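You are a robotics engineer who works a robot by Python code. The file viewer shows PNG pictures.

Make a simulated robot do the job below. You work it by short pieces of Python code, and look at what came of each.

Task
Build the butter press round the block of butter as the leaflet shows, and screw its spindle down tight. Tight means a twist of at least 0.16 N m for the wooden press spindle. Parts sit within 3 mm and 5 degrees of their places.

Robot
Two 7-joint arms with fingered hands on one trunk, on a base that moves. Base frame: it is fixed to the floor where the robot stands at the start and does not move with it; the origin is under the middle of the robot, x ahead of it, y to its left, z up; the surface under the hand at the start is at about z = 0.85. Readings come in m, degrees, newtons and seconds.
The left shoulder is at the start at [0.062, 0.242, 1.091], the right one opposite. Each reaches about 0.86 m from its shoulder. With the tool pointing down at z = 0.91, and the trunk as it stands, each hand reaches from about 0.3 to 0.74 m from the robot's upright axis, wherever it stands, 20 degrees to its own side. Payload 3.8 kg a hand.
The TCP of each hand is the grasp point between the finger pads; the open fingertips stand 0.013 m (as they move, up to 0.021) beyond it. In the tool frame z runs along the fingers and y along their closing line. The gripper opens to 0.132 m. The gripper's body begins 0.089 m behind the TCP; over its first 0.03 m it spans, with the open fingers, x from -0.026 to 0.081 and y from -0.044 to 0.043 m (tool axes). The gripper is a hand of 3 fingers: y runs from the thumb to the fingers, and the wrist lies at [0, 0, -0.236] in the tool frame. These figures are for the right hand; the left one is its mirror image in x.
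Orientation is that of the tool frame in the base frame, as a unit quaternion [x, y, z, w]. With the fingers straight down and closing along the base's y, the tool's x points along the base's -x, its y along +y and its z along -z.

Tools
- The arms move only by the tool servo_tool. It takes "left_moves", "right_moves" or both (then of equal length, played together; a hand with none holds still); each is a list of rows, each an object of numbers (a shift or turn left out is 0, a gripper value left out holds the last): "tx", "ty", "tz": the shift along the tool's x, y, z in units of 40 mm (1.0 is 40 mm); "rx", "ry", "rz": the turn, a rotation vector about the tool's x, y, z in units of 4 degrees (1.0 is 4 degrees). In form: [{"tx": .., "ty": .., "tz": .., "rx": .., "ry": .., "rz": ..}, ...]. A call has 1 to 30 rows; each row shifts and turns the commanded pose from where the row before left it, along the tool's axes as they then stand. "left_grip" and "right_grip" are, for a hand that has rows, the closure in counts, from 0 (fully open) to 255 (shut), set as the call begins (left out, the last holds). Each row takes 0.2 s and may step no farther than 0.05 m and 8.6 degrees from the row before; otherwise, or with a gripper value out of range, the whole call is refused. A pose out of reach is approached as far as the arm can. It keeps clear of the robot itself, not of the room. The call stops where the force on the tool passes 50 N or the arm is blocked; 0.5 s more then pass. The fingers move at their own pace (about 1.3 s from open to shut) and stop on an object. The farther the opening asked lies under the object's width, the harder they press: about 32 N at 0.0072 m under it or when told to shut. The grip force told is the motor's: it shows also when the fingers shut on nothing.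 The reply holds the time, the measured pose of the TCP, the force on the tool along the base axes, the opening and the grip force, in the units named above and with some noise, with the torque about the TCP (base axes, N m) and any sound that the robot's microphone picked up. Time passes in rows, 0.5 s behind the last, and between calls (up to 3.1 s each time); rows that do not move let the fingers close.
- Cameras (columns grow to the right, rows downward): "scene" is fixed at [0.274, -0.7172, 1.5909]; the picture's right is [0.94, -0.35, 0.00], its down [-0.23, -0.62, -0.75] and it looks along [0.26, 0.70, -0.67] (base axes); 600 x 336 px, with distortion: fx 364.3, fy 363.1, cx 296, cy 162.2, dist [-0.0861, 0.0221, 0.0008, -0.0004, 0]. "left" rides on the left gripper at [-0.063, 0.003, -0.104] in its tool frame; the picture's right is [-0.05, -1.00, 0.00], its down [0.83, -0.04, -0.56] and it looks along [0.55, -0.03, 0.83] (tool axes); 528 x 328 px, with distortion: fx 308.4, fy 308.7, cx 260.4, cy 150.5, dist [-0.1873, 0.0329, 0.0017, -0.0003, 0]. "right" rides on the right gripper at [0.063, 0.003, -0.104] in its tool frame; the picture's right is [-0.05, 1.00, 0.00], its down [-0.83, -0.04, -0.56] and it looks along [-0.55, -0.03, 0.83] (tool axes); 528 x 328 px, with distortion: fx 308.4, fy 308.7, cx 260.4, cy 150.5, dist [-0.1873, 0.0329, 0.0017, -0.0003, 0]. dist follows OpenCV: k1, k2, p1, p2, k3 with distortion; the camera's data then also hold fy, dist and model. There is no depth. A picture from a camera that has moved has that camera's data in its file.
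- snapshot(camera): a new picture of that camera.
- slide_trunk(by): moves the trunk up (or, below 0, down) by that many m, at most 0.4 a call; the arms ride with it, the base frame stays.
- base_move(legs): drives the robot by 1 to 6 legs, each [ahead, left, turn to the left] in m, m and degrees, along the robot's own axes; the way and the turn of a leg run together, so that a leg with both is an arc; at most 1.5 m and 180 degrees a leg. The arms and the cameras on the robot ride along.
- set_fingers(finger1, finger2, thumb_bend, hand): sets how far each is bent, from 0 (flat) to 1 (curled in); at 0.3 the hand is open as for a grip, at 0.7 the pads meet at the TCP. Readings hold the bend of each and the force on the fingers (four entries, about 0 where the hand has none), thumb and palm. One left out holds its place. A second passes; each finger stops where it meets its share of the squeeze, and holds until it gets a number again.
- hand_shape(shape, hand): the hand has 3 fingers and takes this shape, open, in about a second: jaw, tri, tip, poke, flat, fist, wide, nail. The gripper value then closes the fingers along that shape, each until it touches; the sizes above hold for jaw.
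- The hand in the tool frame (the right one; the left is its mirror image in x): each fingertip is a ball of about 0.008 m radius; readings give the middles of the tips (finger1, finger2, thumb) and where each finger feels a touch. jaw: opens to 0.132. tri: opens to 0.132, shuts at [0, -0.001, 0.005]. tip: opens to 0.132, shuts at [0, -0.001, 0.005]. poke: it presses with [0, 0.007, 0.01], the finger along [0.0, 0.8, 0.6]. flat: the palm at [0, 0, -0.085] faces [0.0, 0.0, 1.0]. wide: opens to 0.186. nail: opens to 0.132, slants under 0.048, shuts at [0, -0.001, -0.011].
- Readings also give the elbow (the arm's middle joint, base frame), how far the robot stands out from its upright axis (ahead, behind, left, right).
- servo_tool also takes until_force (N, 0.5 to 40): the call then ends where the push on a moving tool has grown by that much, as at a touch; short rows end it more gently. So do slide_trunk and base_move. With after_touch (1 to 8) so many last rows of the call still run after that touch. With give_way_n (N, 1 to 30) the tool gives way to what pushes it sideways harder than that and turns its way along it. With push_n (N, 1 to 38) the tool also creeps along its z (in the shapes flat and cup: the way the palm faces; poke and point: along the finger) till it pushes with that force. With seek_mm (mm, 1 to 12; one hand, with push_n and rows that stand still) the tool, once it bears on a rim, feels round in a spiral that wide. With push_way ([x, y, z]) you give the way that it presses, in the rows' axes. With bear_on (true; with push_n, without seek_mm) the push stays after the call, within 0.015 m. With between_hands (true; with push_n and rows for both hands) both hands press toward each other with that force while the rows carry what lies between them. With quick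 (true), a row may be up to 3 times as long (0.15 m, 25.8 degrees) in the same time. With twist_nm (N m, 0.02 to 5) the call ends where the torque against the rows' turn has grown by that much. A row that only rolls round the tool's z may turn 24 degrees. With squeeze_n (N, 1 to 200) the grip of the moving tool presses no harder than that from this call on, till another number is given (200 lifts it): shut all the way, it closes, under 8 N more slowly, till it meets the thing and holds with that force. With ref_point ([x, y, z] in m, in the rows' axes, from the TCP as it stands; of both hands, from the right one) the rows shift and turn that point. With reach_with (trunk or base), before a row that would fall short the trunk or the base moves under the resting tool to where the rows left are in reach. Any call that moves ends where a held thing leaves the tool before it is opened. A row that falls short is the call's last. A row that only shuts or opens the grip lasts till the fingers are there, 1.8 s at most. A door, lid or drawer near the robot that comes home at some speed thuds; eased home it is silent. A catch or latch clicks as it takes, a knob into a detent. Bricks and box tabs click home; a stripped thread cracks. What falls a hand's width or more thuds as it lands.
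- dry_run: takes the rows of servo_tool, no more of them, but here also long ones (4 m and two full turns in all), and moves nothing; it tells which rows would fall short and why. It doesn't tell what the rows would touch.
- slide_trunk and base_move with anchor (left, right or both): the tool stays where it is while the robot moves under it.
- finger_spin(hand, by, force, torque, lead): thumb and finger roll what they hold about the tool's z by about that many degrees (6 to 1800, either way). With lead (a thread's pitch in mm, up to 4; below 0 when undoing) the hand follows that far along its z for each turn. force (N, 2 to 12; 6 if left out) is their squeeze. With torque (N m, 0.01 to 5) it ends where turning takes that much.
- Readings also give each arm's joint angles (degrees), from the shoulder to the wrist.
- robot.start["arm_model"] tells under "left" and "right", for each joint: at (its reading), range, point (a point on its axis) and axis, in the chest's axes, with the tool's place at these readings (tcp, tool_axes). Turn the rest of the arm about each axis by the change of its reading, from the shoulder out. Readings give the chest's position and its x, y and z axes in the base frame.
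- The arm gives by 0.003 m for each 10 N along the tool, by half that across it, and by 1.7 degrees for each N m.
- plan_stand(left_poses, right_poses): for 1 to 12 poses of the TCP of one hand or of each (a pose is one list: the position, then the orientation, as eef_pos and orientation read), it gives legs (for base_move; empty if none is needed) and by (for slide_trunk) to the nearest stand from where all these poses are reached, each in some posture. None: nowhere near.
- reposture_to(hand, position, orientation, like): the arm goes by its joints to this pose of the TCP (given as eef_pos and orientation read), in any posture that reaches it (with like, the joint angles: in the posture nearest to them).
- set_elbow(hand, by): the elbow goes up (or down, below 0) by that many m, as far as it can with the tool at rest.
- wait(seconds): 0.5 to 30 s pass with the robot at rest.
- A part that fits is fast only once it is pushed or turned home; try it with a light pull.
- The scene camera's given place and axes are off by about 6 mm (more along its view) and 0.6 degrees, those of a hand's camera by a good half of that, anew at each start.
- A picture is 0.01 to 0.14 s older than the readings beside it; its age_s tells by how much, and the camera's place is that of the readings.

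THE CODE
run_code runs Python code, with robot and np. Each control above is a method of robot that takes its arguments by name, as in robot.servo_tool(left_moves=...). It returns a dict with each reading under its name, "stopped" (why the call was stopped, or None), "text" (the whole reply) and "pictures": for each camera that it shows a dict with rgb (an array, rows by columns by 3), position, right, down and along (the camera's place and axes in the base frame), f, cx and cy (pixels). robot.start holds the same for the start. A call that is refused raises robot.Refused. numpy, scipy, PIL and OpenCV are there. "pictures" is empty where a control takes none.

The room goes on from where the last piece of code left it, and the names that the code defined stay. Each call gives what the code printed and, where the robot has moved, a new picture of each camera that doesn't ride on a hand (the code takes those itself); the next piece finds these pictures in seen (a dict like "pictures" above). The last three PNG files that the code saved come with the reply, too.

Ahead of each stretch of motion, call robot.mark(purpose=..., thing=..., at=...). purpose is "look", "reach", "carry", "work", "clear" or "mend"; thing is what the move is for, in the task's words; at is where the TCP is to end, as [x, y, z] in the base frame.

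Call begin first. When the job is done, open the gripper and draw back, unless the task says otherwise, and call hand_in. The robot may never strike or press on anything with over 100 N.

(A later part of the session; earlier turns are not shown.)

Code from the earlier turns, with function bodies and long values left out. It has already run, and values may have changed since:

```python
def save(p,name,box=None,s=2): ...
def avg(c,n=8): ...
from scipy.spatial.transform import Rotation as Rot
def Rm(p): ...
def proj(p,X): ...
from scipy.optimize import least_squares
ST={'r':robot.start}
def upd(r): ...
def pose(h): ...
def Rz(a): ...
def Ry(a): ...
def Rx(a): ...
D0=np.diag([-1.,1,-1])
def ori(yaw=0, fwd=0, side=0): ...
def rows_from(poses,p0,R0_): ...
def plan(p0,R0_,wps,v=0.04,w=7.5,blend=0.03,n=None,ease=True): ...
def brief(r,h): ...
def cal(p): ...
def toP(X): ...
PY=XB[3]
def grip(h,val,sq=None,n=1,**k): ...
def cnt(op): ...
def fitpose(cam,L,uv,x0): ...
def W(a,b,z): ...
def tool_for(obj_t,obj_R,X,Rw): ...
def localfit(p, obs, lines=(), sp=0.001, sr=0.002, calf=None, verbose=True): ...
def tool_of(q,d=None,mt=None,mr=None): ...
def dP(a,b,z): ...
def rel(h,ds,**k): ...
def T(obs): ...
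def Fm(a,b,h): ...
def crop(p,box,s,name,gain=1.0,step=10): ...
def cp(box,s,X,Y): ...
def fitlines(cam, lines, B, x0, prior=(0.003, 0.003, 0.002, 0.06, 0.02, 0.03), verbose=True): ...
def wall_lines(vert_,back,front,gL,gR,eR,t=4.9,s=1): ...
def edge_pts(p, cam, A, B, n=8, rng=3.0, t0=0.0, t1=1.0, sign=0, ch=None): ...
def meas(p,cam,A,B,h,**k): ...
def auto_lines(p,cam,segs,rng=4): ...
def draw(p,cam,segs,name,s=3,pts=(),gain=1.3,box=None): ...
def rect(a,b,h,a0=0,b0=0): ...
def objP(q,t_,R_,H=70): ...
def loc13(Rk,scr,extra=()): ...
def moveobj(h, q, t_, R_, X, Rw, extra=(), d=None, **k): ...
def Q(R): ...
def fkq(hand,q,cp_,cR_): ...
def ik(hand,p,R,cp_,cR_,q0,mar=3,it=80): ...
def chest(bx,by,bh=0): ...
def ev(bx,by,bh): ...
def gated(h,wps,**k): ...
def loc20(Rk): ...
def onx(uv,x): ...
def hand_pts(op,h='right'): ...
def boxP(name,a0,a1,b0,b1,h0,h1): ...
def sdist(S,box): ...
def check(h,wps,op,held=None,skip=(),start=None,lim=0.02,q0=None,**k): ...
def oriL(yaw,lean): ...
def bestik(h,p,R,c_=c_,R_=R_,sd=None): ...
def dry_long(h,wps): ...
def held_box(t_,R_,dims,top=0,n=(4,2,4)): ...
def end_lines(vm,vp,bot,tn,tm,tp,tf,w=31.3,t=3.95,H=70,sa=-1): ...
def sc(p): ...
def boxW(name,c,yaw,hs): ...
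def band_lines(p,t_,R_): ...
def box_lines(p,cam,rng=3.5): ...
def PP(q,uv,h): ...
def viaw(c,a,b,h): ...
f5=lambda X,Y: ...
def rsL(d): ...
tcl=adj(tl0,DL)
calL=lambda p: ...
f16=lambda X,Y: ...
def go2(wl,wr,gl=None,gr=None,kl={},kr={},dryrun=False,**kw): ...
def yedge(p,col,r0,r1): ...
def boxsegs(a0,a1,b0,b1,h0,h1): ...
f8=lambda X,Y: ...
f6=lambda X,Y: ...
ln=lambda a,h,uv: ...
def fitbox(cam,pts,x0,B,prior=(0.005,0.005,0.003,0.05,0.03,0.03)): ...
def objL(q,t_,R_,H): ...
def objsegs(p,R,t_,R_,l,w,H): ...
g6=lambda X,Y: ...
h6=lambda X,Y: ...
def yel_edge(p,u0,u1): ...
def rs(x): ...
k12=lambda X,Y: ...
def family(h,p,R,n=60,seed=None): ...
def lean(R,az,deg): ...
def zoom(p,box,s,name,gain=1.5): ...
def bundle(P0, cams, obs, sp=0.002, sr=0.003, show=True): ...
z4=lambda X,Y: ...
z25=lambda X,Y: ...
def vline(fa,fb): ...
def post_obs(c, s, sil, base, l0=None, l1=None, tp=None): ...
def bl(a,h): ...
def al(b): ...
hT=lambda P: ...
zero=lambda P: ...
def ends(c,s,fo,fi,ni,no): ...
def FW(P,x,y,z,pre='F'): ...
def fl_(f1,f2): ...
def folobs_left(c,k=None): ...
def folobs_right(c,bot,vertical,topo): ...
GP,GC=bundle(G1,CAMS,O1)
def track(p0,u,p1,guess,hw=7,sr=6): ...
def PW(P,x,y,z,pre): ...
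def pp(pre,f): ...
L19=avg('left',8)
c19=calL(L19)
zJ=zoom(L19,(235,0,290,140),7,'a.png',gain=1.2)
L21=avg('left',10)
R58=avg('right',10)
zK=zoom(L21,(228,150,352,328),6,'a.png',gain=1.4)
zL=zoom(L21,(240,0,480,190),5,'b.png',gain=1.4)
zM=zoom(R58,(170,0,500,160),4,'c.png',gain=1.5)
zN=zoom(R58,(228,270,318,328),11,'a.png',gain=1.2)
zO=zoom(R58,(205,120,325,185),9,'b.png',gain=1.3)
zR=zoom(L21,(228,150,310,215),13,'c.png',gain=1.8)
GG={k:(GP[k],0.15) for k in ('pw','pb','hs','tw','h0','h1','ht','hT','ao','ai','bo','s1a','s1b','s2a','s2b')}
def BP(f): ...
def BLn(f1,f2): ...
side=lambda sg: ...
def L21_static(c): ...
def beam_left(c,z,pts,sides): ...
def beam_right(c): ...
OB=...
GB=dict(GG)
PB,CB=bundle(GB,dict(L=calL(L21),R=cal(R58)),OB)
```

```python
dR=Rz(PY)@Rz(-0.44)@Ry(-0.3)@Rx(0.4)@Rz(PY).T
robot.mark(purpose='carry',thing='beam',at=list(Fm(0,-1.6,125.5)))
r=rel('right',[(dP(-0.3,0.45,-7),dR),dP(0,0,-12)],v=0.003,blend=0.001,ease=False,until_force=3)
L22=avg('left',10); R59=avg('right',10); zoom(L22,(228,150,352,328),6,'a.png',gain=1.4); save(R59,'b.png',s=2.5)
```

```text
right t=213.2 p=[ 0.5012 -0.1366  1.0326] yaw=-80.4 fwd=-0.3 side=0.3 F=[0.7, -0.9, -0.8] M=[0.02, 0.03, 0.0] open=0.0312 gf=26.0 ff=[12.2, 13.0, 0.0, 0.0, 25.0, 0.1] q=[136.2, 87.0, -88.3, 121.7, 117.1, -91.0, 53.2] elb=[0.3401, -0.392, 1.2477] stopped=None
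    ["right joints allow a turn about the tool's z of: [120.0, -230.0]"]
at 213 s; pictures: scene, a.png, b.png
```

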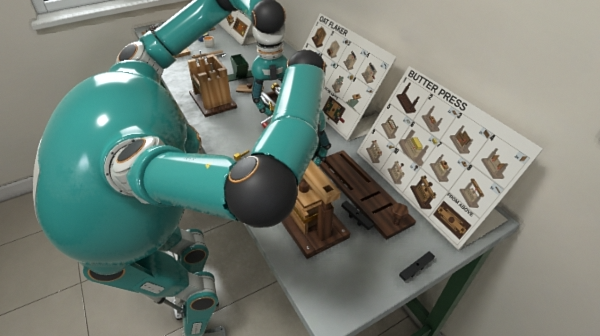

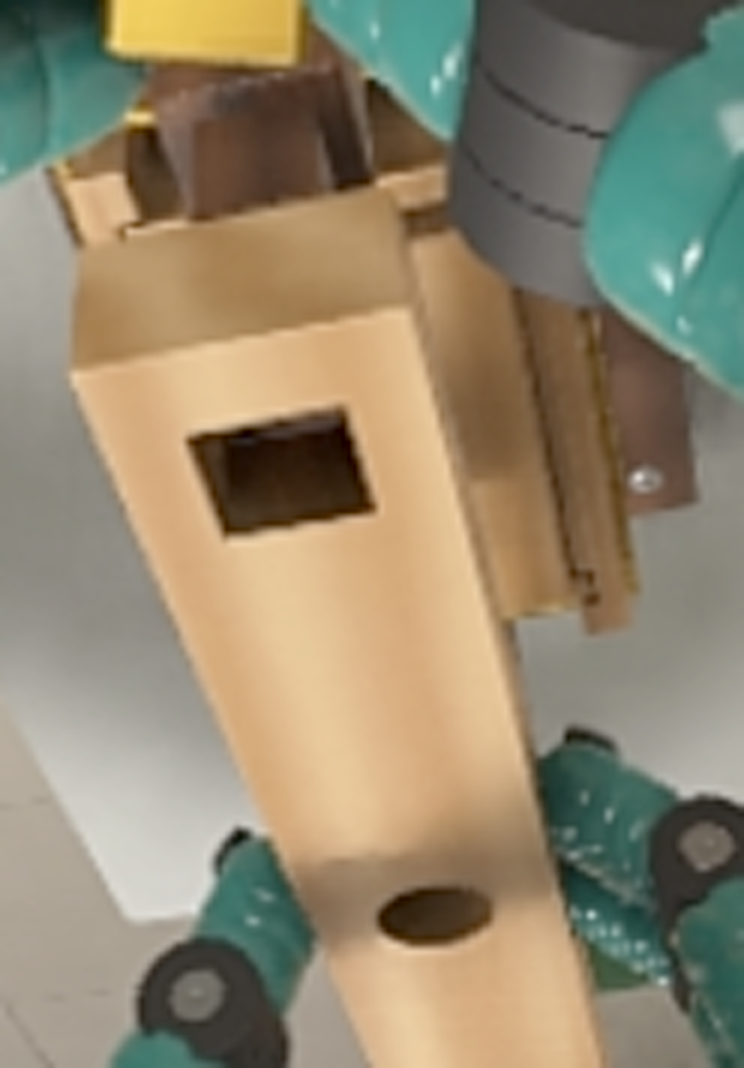

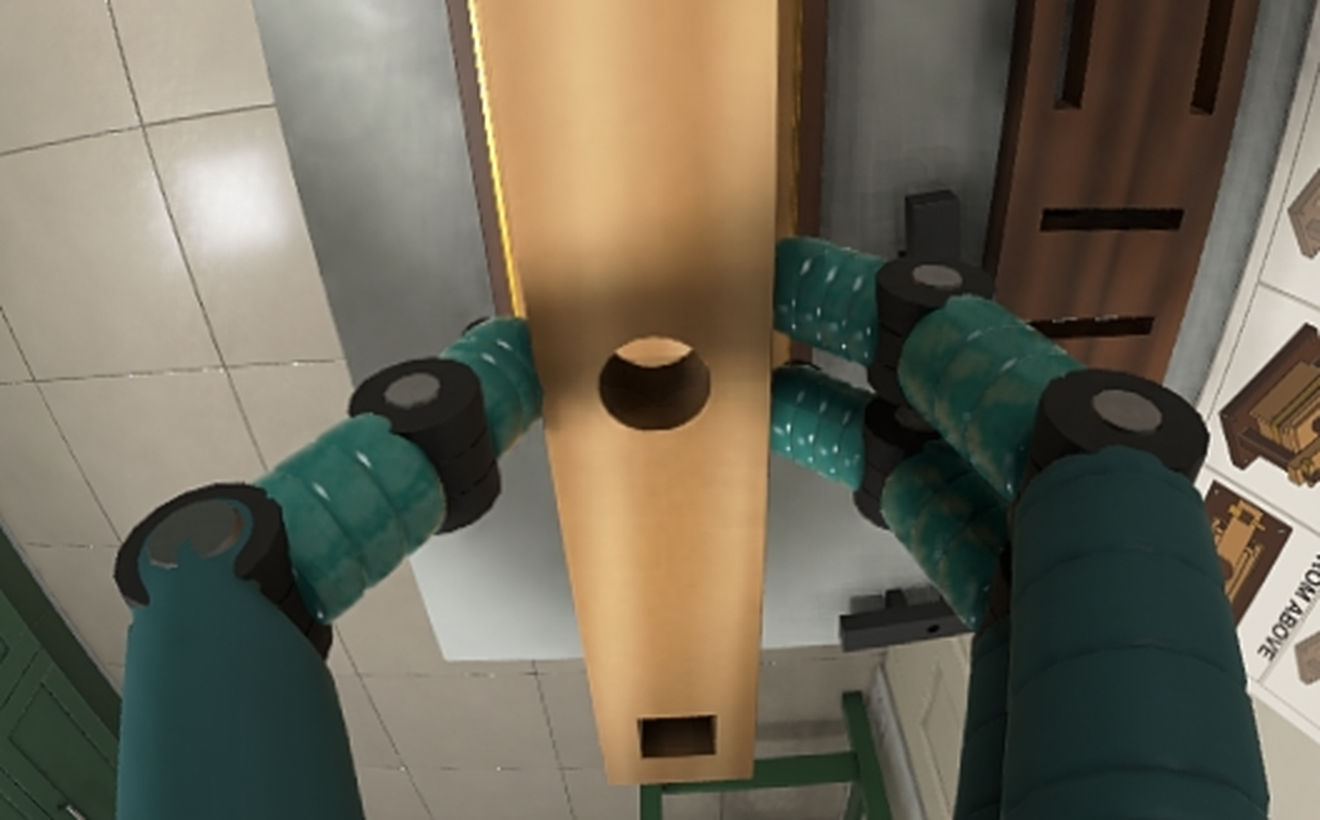

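```python
r=rel('right',[dP(0,0,-39)],v=0.004,ease=False,until_force=5)
L23=avg('left',10); R60=avg('right',10); zoom(L23,(228,120,352,298),6,'a.png',gain=1.4); save(R60,'b.png',s=2.5)
```

```text
right t=215.9 p=[ 0.5007 -0.1377  0.9966] yaw=-80.4 fwd=-0.4 side=0.4 F=[-0.4, -0.1, 1.2] M=[0.04, -0.02, -0.01] open=0.0314 gf=25.5 ff=[12.4, 13.2, 0.1, 0.0, 25.6, 0.0] q=[131.9, 87.2, -89.5, 124.8, 113.1, -86.5, 54.3] elb=[0.3438, -0.3964, 1.2356] stopped=stopped in row 10 (right hand): the force on the tool changed by as much as was asked; the commanded pose now lies on the row's line, as far along as the tool got
    ["right joints allow a turn about the tool's z of: [120.0, -230.0]", "stopped in row 10 (right hand): the force on the tool changed by as much as was asked; the commanded pose now lies on the row's line, as far along as the tool got"]
at 216 s; pictures: scene, a.png, b.png
```

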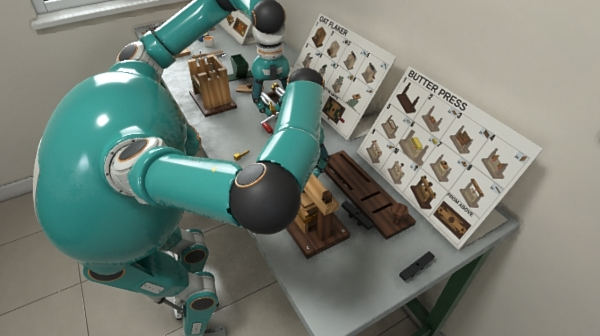

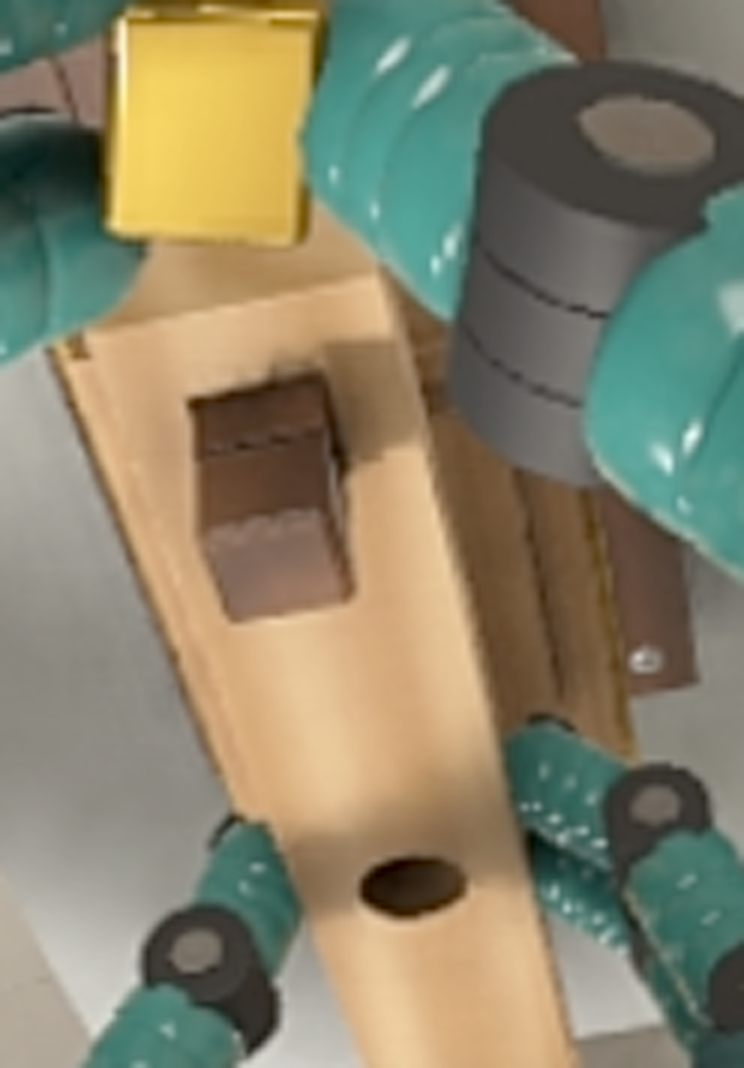

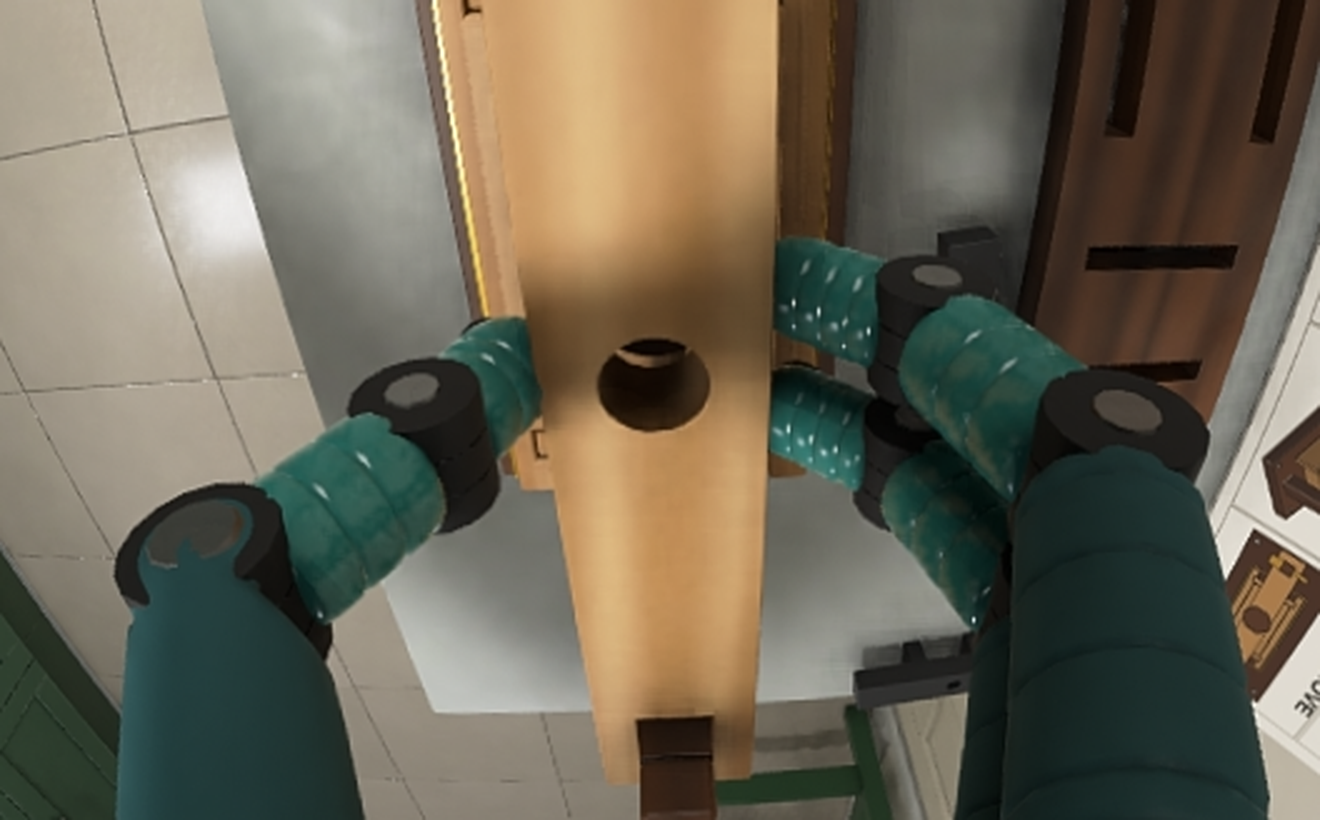

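```python
zS=zoom(L23,(236,92,292,168),13,'a.png',gain=1.2); zT=zoom(L23,(250,2,290,62),13,'b.png',gain=1.2); zU=zoom(L19,(238,76,284,138),13,'c.png',gain=1.2)
```

```text
at 216 s; pictures: a.png, b.png, c.png
```

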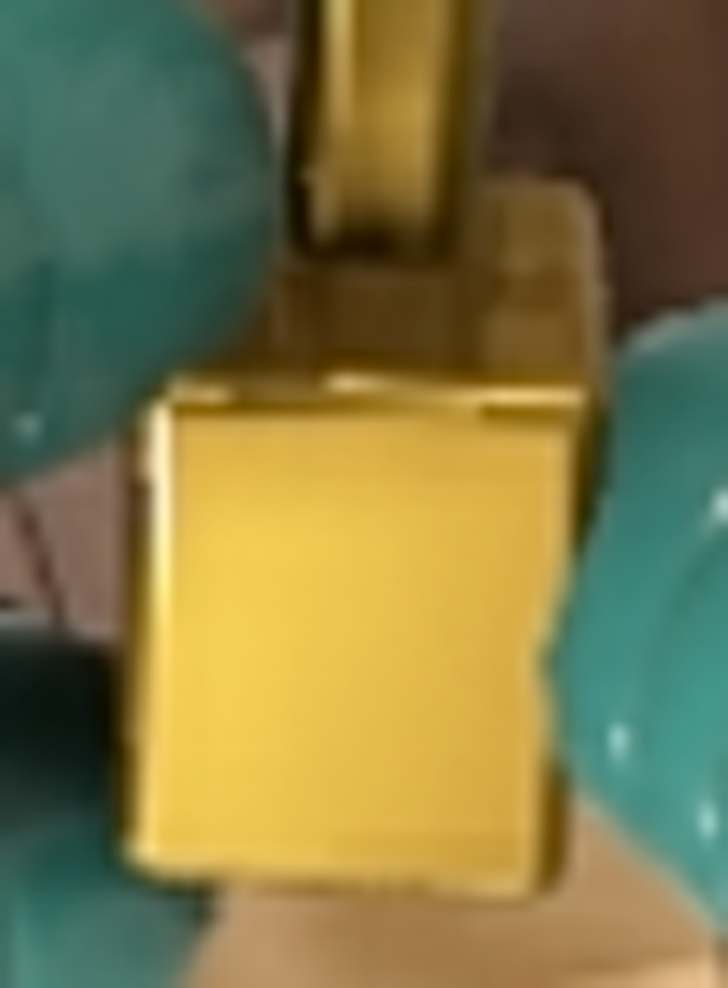

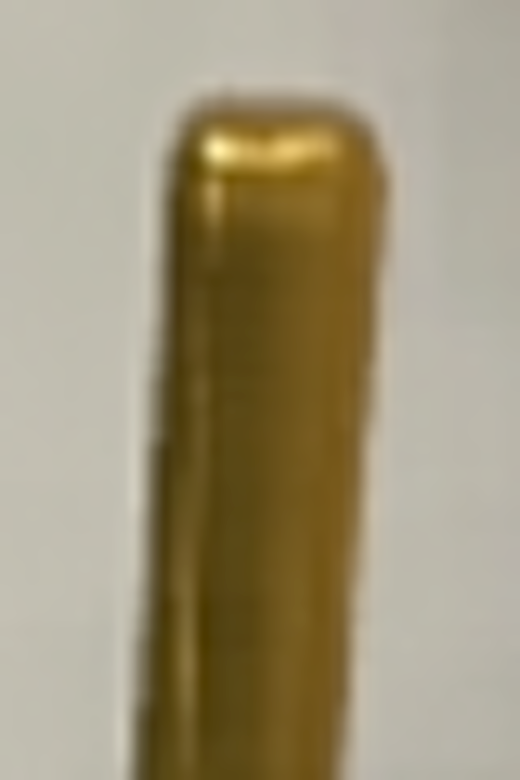

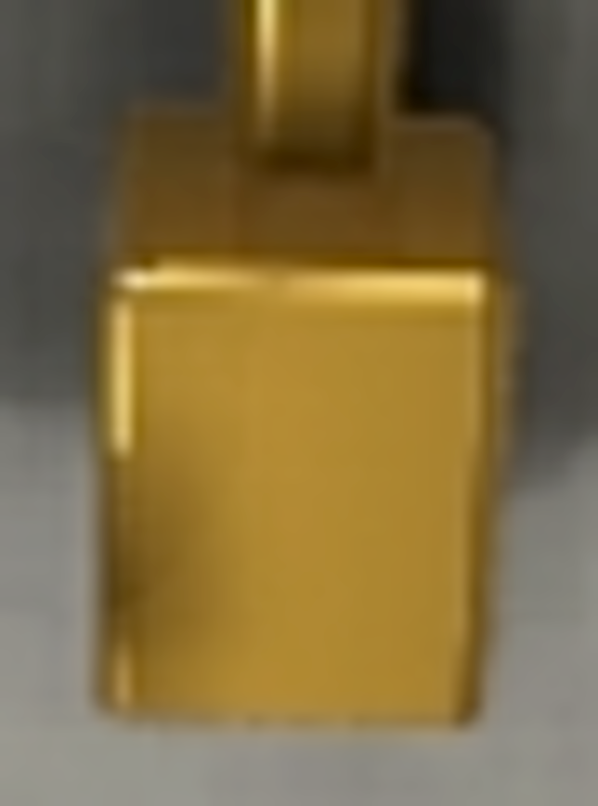

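```python
def pinpts(d):
    l,w,h,sl,sw,sh=d
    return dict(FL=(l/2,w/2,h),FR=(l/2,-w/2,h),RR=(-l/2,-w/2,h),RL=(-l/2,w/2,h),BL=(l/2,w/2,0),BR=(l/2,-w/2,0),SL=(l/2,sw/2,sh),SR=(l/2,-sw/2,sh),TL=(l/2+sl,sw/2,sh),TR=(l/2+sl,-sw/2,sh),QL=(-l/2,w/2,0),QR=(-l/2,-w/2,0))
A19={k:zU(*u) for k,u in dict(FL=(98,275),FR=(512,283),RR=(482,730),RL=(95,718),BL=(125,107),BR=(495,120),SL=(232,163),SR=(385,168)).items()}; A19.update(TL=zJ(166,12),TR=zJ(266,15))
A23={k:zS(*u) for k,u in dict(FL=(140,378),FR=(592,395),RR=(555,903),RL=(115,880),BR=(598,182),SL=(290,258),SR=(455,266)).items()}; A23.update(TL=zT(175,95),TR=zT(390,103))
BPL=D0.T   # pin axes in the tool frame at yaw = shank direction
def rs(x):
    d=x[:6]; M_=pinpts(d); r=list((d-[17.5,13.6,14.7,38,5.6,6.3])/0.4)
    for k,u in A19.items(): r+=list((proj(c19,np.array([x[6],x[7],0.85+x[15]])+Rz(x[8])@np.array(M_[k])/1000)[0]-u)/0.5)
    R=BPL@Rot.from_rotvec(x[12:15]).as_matrix()
    for k,u in A23.items(): r+=list((proj(tcl,x[9:12]+R@np.array(M_[k])/1000)[0]-u)/0.5)
    return np.r_[r,x[15]/0.001,(x[11]-0.0148)/0.001]
ff=least_squares(rs,np.r_[17.5,13.6,14.7,38,5.6,6.3,0.684,0.230,88.5,0,0,0.0148,0,0,0,0],x_scale=[1]*6+[1e-3,1e-3,1]+[1e-3]*3+[0.02]*3+[1e-3]); x=ff.x
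sd=np.sqrt(np.diag(np.linalg.inv(ff.jac.T@ff.jac)))
print(x[:6].round(2),'t',(x[9:12]*1000).round(2),'roll,pitch,yaw',np.degrees(x[12:15]).round(2),np.degrees(sd[12:15]).round(2),x[15],(ff.fun[6:]*.5).round(1))
PD=x[:6]; p2t=x[9:12]; p2R=BPL@Rot.from_rotvec(x[12:15]).as_matrix()
```

```text
[17.42 13.53 14.92 38.68  5.49  6.19] t [-0.24 -0.57 13.55] roll,pitch,yaw [-2.07  1.13 -0.21] [0.77 1.03 0.21] 0.00012706408264691432 [ 0.7 -0.6 -0.  -0.1 -0.3  0.1  0.3  0.  -0.2 -0.3 -0.3 -0.2 -0.1  0.6
  0.   0.7  0.3 -0.2 -0.4 -0.  -0.6 -0.4  1.   0.6 -0.1  0.2  0.  -0.2
 -0.4  0.3 -0.4 -0.6  0.8 -0.4  0.1  0.  -0.4  0.5  0.1 -0.6]
at 216 s; pictures: none, as the robot has not moved
```

```python
def go2(wl,wr,gl=None,gr=None,kl={},kr={},dl=0,dr=0,dryrun=False,**kw):
    (pl,Rl),(pr,Rr)=pose('left'),pose('right'); Z=[dict(tx=0.)]
    A=Z*dl+rows_from(plan(pl,Rl,wl,**kl),pl,Rl); B=Z*dr+rows_from(plan(pr,Rr,wr,**kr),pr,Rr); n=max(len(A),len(B)); print(len(A),len(B)); assert n<=30,n
    A=A+Z*(n-len(A)); B=B+Z*(n-len(B))
    d=robot.dry_run(left_moves=A,right_moves=B); print(d['text'].split('\n')[0] if 'every row' in d['text'] else d['text'])
    if dryrun: return
    if 'short' in d['text'] or 'every row is in reach' not in d['text']: raise RuntimeError('not in reach')
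    g={}
    if gl is not None: g['left_grip']=int(gl)
    if gr is not None: g['right_grip']=int(gr)
    r=upd(robot.servo_tool(left_moves=A,right_moves=B,**g,**kw)); brief(r,'left'); brief(r,'right'); return r
def hands_gap(wl,wr,opl,opr,kl={},kr={},dl=0,dr=0):
    (pl,Rl),(pr,Rr)=pose('left'),pose('right'); a=[(pl,Rl)]*dl+plan(pl,Rl,wl,**kl); b=[(pr,Rr)]*dr+plan(pr,Rr,wr,**kr); n=max(len(a),len(b)); a+=a[-1:]*(n-len(a)); b+=b[-1:]*(n-len(b))
    st=ST['r']; c_=np.array(st['chest position']); R_=np.array(st['chest axes']).T; q={h:st[h+'_joint angles'] for h in('left','right')}; out=[]
    for pa,pb in zip(a,b):
        S=[]
        for h,(x,Rr_),op in (('left',pa,opl),('right',pb,opr)):
            S0_,_=hand_pts(op,h); q[h],e,el=ik(h,x,Rr_,c_,R_,q[h],mar=0.5); P=fkq(h,q[h],c_,R_)[2]
            S.append(np.vstack([np.c_[S0_[:,:3]@Rr_.T+x,S0_[:,3]],[np.r_[P[3]+(P[5]-P[3])*t,0.05] for t in np.linspace(0,1,7)]]))
        out.append((np.linalg.norm(S[0][:,None,:3]-S[1][None,:,:3],axis=2)-S[0][:,None,3]-S[1][None,:,3]).min())
    print('gap between the arms, mm',np.round(np.array(out)*1000))
boxP('beam',-18,18,-117.4,117.4,108,128)
pl,Rl=pose('left'); pr,Rr=pose('right')
wr=[(pr+[0,0,0.035],Rr),(Fm(-45,-50,185),ori(-55)),(Fm(-90,-75,185),ori(15))]
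pT,RT=tool_for(p2t,p2R,Fm(-68,96.75,132),Rz(PY)); print(toP(pT)*1000)
wl=[(Fm(-45,150,195),ori(45)),(pT+dP(-6,0,25),RT),(pT,RT)]
check('right',wr,0.05,lim=0.02); check('left',wl,0.012,lim=0.03)
K=dict(kl=dict(v=0.018,w=6),kr=dict(v=0.025),dl=4)
hands_gap(wl,wr,0.012,0.05,**K); go2(wl,wr,dryrun=True,**K)
```

```text
[-68.50676819  96.82956192 145.55878514]
ik err 0.3 q [ 136.  109.  -81.  131.  122. -102.  -51.] | beam-th 7@0.00, beam-f2 7@0.00, beam-f1 8@0.00
ik err 0.2 q [135.  18. -70.  93. -70.  95.  26.] | 
gap between the arms, mm [ 77.  80.  92. 105. 116. 122. 125. 126. 122. 117. 110. 102.  92.  83.
  74.  67.  62.  64.  65.]
19 16
every row is in reach
at 216 s; pictures: scene
```

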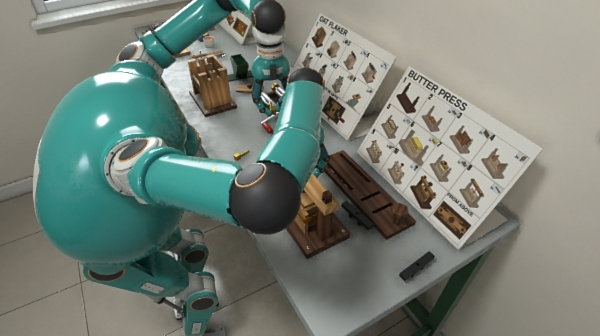

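```python
robot.mark(purpose='clear',thing='beam',at=list(Fm(-90,-75,185)))
grip('right',cnt(0.05))
pr,Rr=pose('right')
wr=[(pr+[0,0,0.035],Rr),(Fm(-45,-50,185),ori(-45)),(Fm(-88,-80,185),ori(48))]
K=dict(kl=dict(v=0.018,w=6),kr=dict(v=0.025,w=8),dl=5)
hands_gap(wl,wr,0.012,0.05,**K); check('right',wr,0.05,lim=0.02)
robot.mark(purpose='carry',thing='second pin',at=list(pT))
r=go2(wl,wr,**K)
L24=avg('left',10); R61=avg('right',10); save(L24,'a.png',s=2.5); save(R61,'b.png',s=2.5)
```

```text
right t=217.1 p=[ 0.5007 -0.1376  0.9963] yaw=-80.4 fwd=-0.3 side=0.3 F=[0.3, -0.1, 0.4] M=[0.0, 0.0, 0.01] open=0.0495 gf=0.1 ff=[0.0, 0.0, 0.1, 0.0, 0.0, 0.0] q=[131.9, 87.2, -89.5, 124.8, 113.0, -86.5, 54.3] elb=[0.3438, -0.3964, 1.2356] stopped=None
    ["right joints allow a turn about the tool's z of: [120.0, -230.0]"]
   tips [[0.012, 0.0326, 0.0063], [-0.012, 0.0329, 0.0044], [0.0002, -0.0337, 0.0043]]
gap between the arms, mm [ 76.  78.  88. 101. 116. 127. 133. 130. 126. 122. 116. 109.  99.  90.
  82.  76.  74.  71.  72.  73.]
ik err 0.3 q [ 134.  109.  -79.  130.  122. -102.  -85.] | beam-th 7@0.00, beam-f2 8@0.00, beam-f1 8@0.00
20 19
every row is in reach
left t=221.5 p=[ 0.4158 -0.0545  1.019 ] yaw=10.3 fwd=1.2 side=1.8 F=[0.8, -0.7, -1.0] M=[0.06, -0.03, 0.0] open=0.0092 gf=14.5 ff=[6.6, 6.8, 0.0, 0.1, 12.6, 0.1] q=[135.0, 17.7, -69.4, 92.6, -70.3, 95.1, 26.2] elb=[0.4717, 0.2294, 1.2258] stopped=None
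    ["left joints allow a turn about the tool's z of: [200.0, -170.0]", "right joints allow a turn about the tool's z of: [250.0, -80.0]"]
right t=221.5 p=[ 0.4273 -0.2298  1.0571] yaw=47.9 fwd=0.3 side=0.2 F=[-0.5, 0.1, -0.3] M=[0.0, 0.0, 0.04] open=0.0496 gf=0.0 ff=[0.0, 0.0, 0.0, 0.0, 0.0, 0.0] q=[126.0, 108.9, -71.0, 129.9, 122.2, -101.7, -84.9] elb=[0.2308, -0.4479, 1.2162] stopped=None
    ["left joints allow a turn about the tool's z of: [200.0, -170.0]", "right joints allow a turn about the tool's z of: [250.0, -80.0]"]
at 222 s; pictures: scene, a.png, b.png
```

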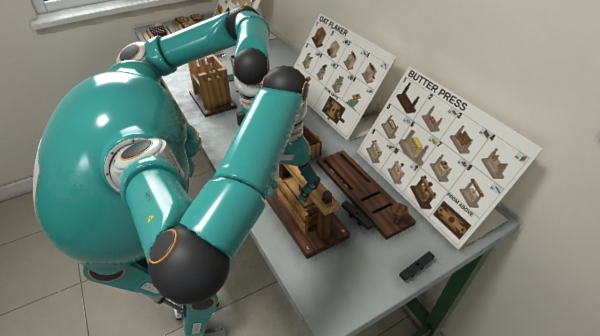

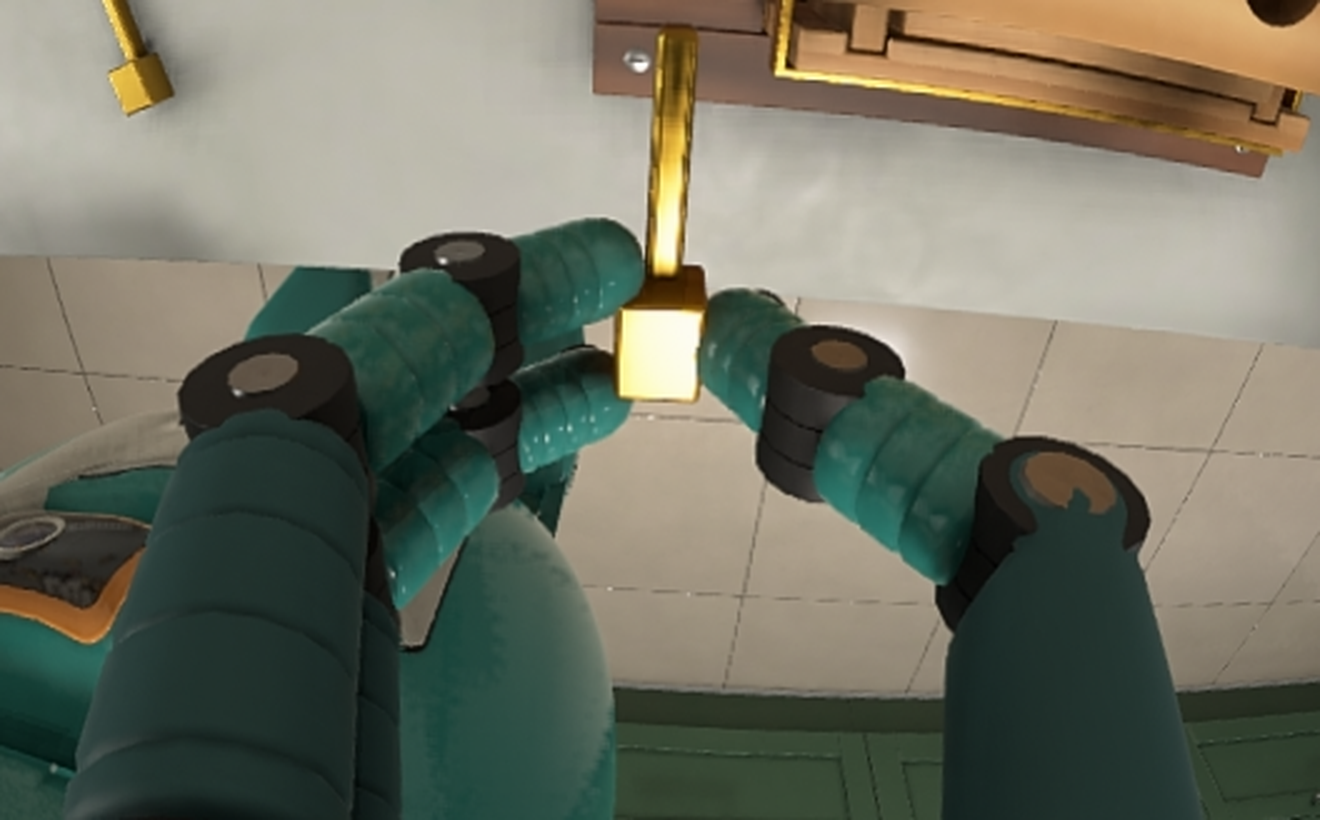

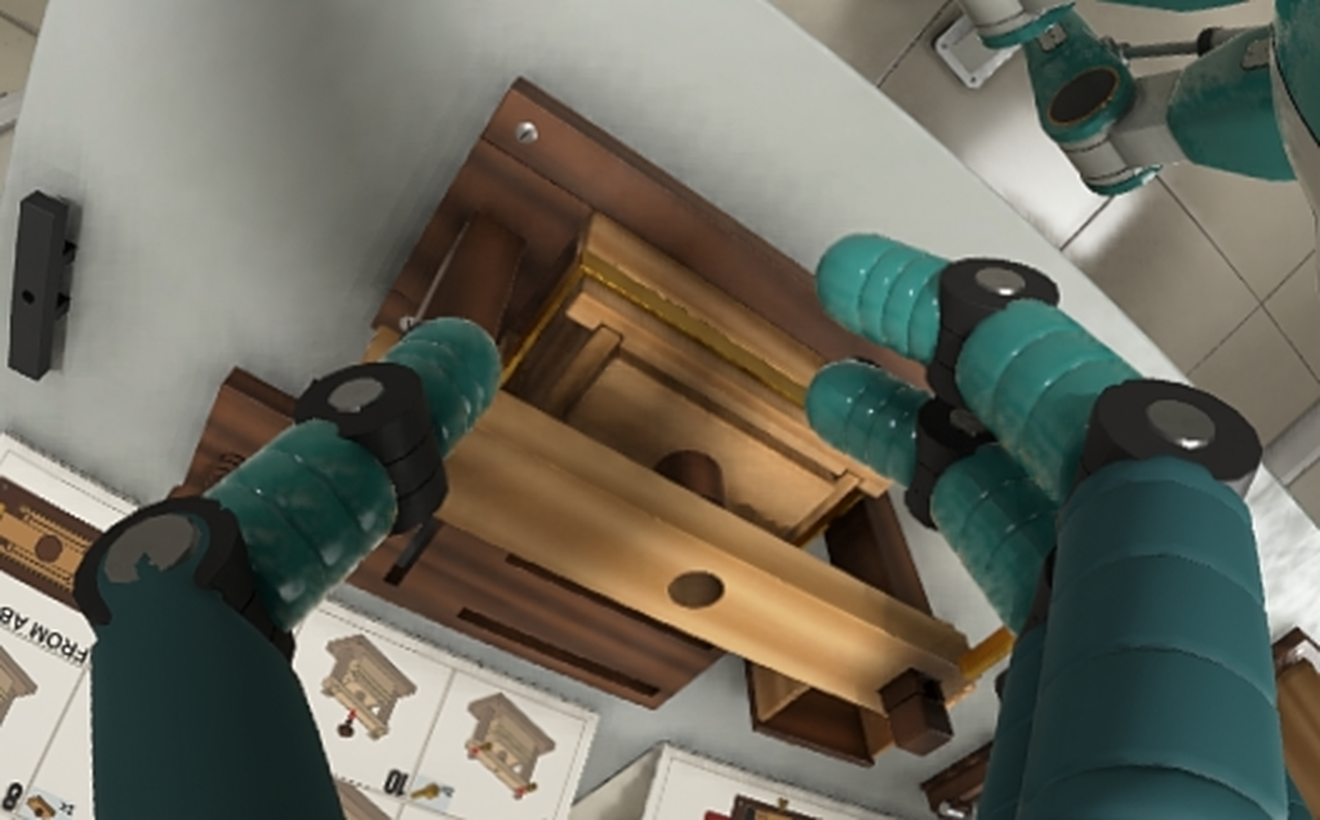

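```python
zV=zoom(R61,(335,240,415,312),13,'a.png',gain=1.7); zW=zoom(L24,(228,0,378,50),9,'b.png',gain=1.3); zX=zoom(L24,(468,0,528,80),10,'c.png',gain=1.3)
```

```text
at 222 s; pictures: a.png, b.png, c.png
```

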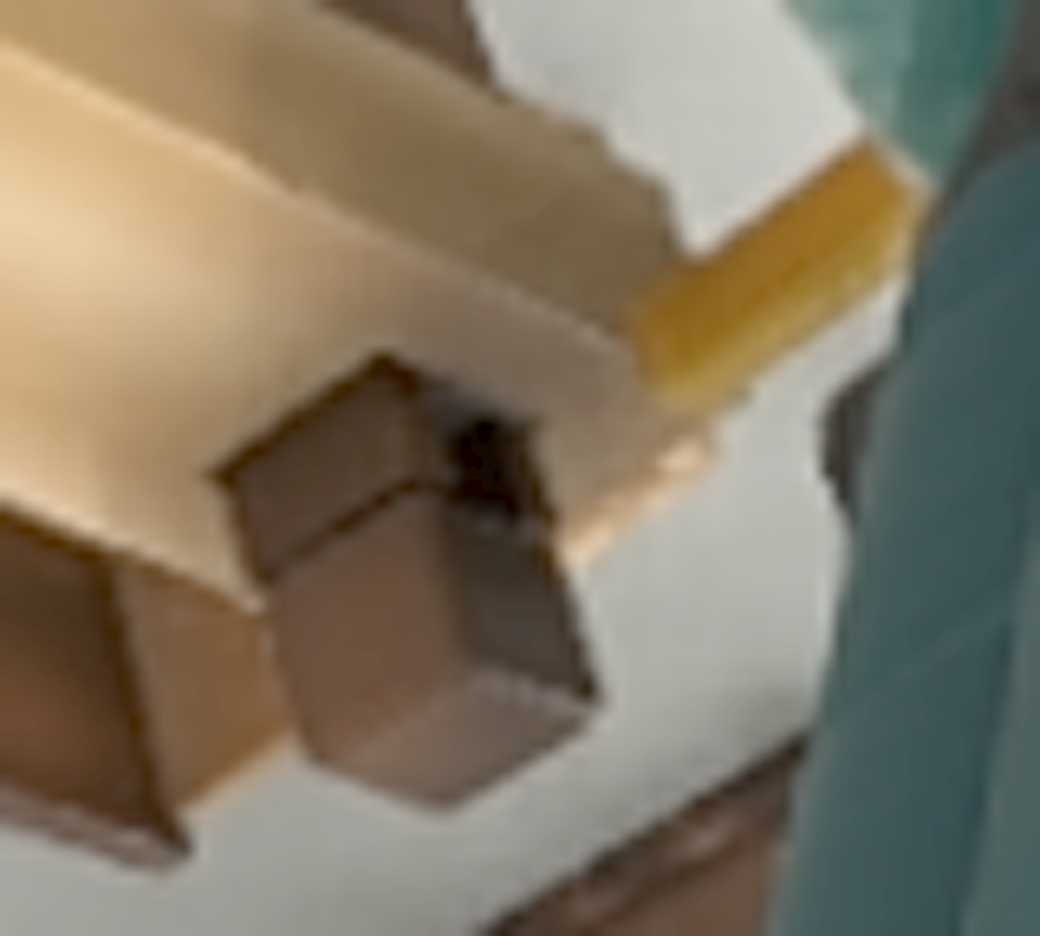

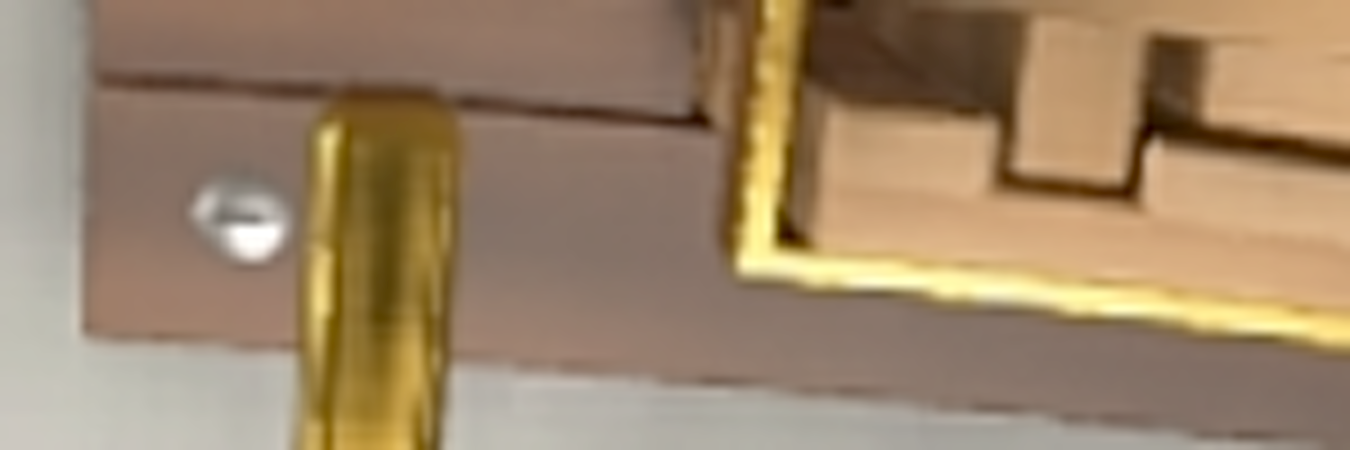

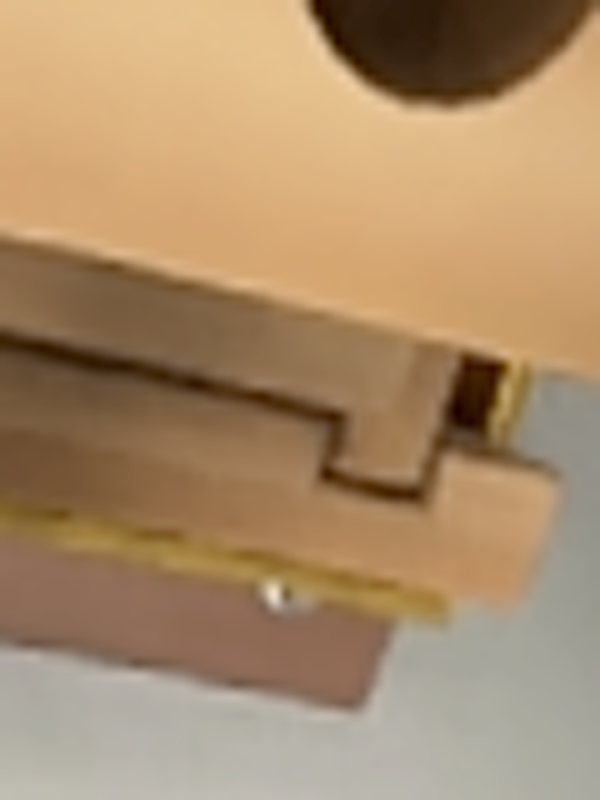

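```python
MP=pinpts(PD); GK={k:(GP[k],0.15) for k in ('pb','hs','tw','h1','ht','hT','ao','ai','bo','eiL','et')}; GK['hb']=(127.8,0.4)
def pin_o(c,A,sg=0.5): return [(c,lambda P,k=k:FW(P,*MP[k],pre='N'),u,sg) for k,u in A.items()]
def tenon_o(c,s,z,pts):
    return [(c,lambda P,sa=sa,sb=sb,hk=hk:(sa*P['tw'],s*P['pb']+sb*P['tw'],P[hk]),z(*u),sg) for sa,sb,hk,u,sg in pts]
def pl_(A,B): return lambda P:[FW(P,*A,pre='N'),FW(P,*B,pre='N')]
sw2=PD[4]/2
OK_=pin_o('L',A23)+[('L',lambda P:(-50,107.8,0.6),zW(240,215)),('L',lambda P:(-61.1,120.7,0),zW(84,336)),('L',lambda P:(-61.1,-120.7,0),zX(358,712)),('L',lambda P:(-50,-107.8,0.6),zX(290,590),1),
  ('L',lambda P:(-P['ai'],P['bo'],P['hT']),zW(828,103),.7),('L',lambda P:(-P['ao'],-P['bo'],P['hT']),zX(517,615),.7),('L',lambda P:(-P['ai'],-P['bo'],P['hT']),zX(563,480),.7),('L',al(lambda P:P['eiL']),zW(1143,90),.7),('L',al(lambda P:P['eiL']+P['et']),zW(1018,90),.7)]
OK_+=[('R',lambda P:(-50,-107.8,0.6),z25(526,132)),('R',lambda P:(50,-107.8,0.6),z25(408,323),1),('R',lambda P:(0,0,P['hb']),z25(696,590),1.2),('R',lambda P:(-P['ao'],-P['bo'],P['hT']),z25(583,293),1)]
OK_+=tenon_o('R',1,zV,[(-1,-1,'h1',(430,480),.6),(1,-1,'h1',(258,588),.6),(-1,-1,'ht',(478,672),.8),(1,-1,'ht',(308,778),.8),(1,1,'ht',(447,815),.8),(-1,1,'ht',(607,705),.8),(-1,1,'h1',(553,522),.8)])
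OK_+=[('R',pl_((10,-sw2,0),(45,-sw2,0)),u) for u in (zV(715,255),zV(850,145))]+[('R',pl_((10,sw2,PD[5]),(45,sw2,PD[5])),u) for u in (zV(770,380),zV(880,295))]
OK_+=[('R',lambda P:FW(P,PD[0]/2+PD[3],-sw2,0,pre='N'),zV(622,318),1)]
G=dict(GK); G.update(Na=(-68,4),Nb=(96.7,4),Nh=(132,3),Ny=(0,2),Np=(0,1.2),Nr=(0,1.2))
PN,CN=bundle(G,dict(L=calL(L24),R=cal(R61)),OK_)
print('tip bottom',FW(PN,PD[0]/2+PD[3],0,0,'N').round(2))
```

```text
Traceback (most recent call last):
  File "code138", line 11, in bundle
    ff=least_squares(rs,np.zeros(len(ks)+6*len(cn)),loss='soft_l1',f_scale=1.5); P,C=unpack(ff.x)
  File "code138", line 10, in rs
    P,C=unpack(x); return np.r_[x,np.concatenate([one(P,C,o)/(o[3] if len(o)>3 else 0.5) for o in obs])]
                                                  ~~~^^^^^^^
  File "code138", line 8, in one
    A,B=Fm(*X[0]),Fm(*X[1]); n=np.cross(A-q['position'],B-q['position']); n/=np.linalg.norm(n); return np.array([ray(q,uv)[0]@n*308])
                                                                                                                 ~~~^^^^^^
  File "code3", line 7, in ray
    n=cv2.undistortPointsIter(uv,K(p),np.array(p['dist']),None,None,(3,100,1e-10)).reshape(-1,2)
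                                 ~^^^
TypeError: 'dict' object is not callable
at 222 s; pictures: none, as the robot has not moved
```

```python
print({k:v for k,v in R61.items() if k!='rgb'})
def K(p): return np.array([[p['f'],0,p['cx']],[0,p.get('fy',p['f']),p['cy']],[0,0,1.]])
PN,CN=bundle(G,dict(L=calL(L24),R=cal(R61)),OK_)
print('tip bottom',FW(PN,PD[0]/2+PD[3],0,0,'N').round(2))
```

```text
{'position': array([ 0.3826, -0.2753,  1.1602]), 'right': array([-0.7073,  0.7069,  0.0033]), 'down': array([0.587 , 0.5848, 0.5598]), 'along': array([ 0.3938,  0.3979, -0.8286]), 'f': 308.4, 'cx': 260.4, 'cy': 150.5, 'fy': 308.7, 'dist': array([-0.1873,  0.0329,  0.0017, -0.0003,  0.    ]), 'model': 'radial', 'age_s': 0.093}
pb=96.71±0.15, hs=108.21±0.15, tw=7.55±0.16, h1=137.46±0.15, ht=151.34±0.15, hT=69.72±0.15, ao=37.64±0.14, ai=28.21±0.14, bo=69.36±0.14, eiL=49.89±0.14, et=8.33±0.15, hb=127.80±0.38, Na=-68.52±0.40, Nb=96.53±0.37, Nh=132.05±0.48, Ny=0.55±0.23, Np=-0.70±0.67, Nr=0.06±0.75
L [ 0.5  1.1 -0.7] [ 0.13  0.12 -0.36] [-0.6-0.1] [1.10.8] [0.0.3] [0.1-0.] [-0.40.1] [-0.4-0.6] [0.8-0.3] [0.-0.2] [-0.30.2] [0.10.3] [0.5-0.2] [0.-0.2] [0.4-1.6] [0.30.] [-0.4-0.1] [-0.3-0.1] [-0.4] [0.5]
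R [ 1.3  0.9 -0.9] [-0.05 -0.    0.04] [0.1-0.1] [0.10.3] [0.7-0.] [-0.10.1] [-0.6-0.2] [-0.0.1] [-0.1-0.9] [-0.3-0.6] [0.40.6] [1.20.9] [1.1.3] [-0.2] [0.2] [-0.5] [-0.2] [-1.41.1]
tip bottom [-21.14  96.98 132.63]
at 222 s; pictures: none, as the robot has not moved
```

```python
dR=Rz(PY)@Rz(-0.5)@Ry(0.4)@Rz(PY).T
robot.mark(purpose='work',thing='second pin',at=list(pose('left')[0]+dP(41,0.2,-2.7)))
r=rel('left',[(dP(5,0.2,-2.7),dR),dP(36,0,0)],v=0.004,blend=0.001,ease=False,until_force=2.5)
L25=avg('left',10); R62=avg('right',10); save(L25,'a.png',s=2.5); zoom(R62,(325,230,415,312),11,'b.png',gain=1.5)
```

```text
left t=224.1 p=[ 0.4572 -0.0471  1.0151] yaw=9.7 fwd=1.0 side=1.9 F=[-0.6, 0.1, 1.1] M=[-0.02, -0.01, 0.0] open=0.0093 gf=13.9 ff=[6.8, 6.9, 0.0, 0.1, 12.7, 0.0] q=[133.0, 19.4, -70.5, 88.1, -72.2, 96.2, 19.0] elb=[0.4746, 0.2386, 1.221] stopped=None
    ["left joints allow a turn about the tool's z of: [190.0, -180.0]"]
at 224 s; pictures: scene, a.png, b.png
```

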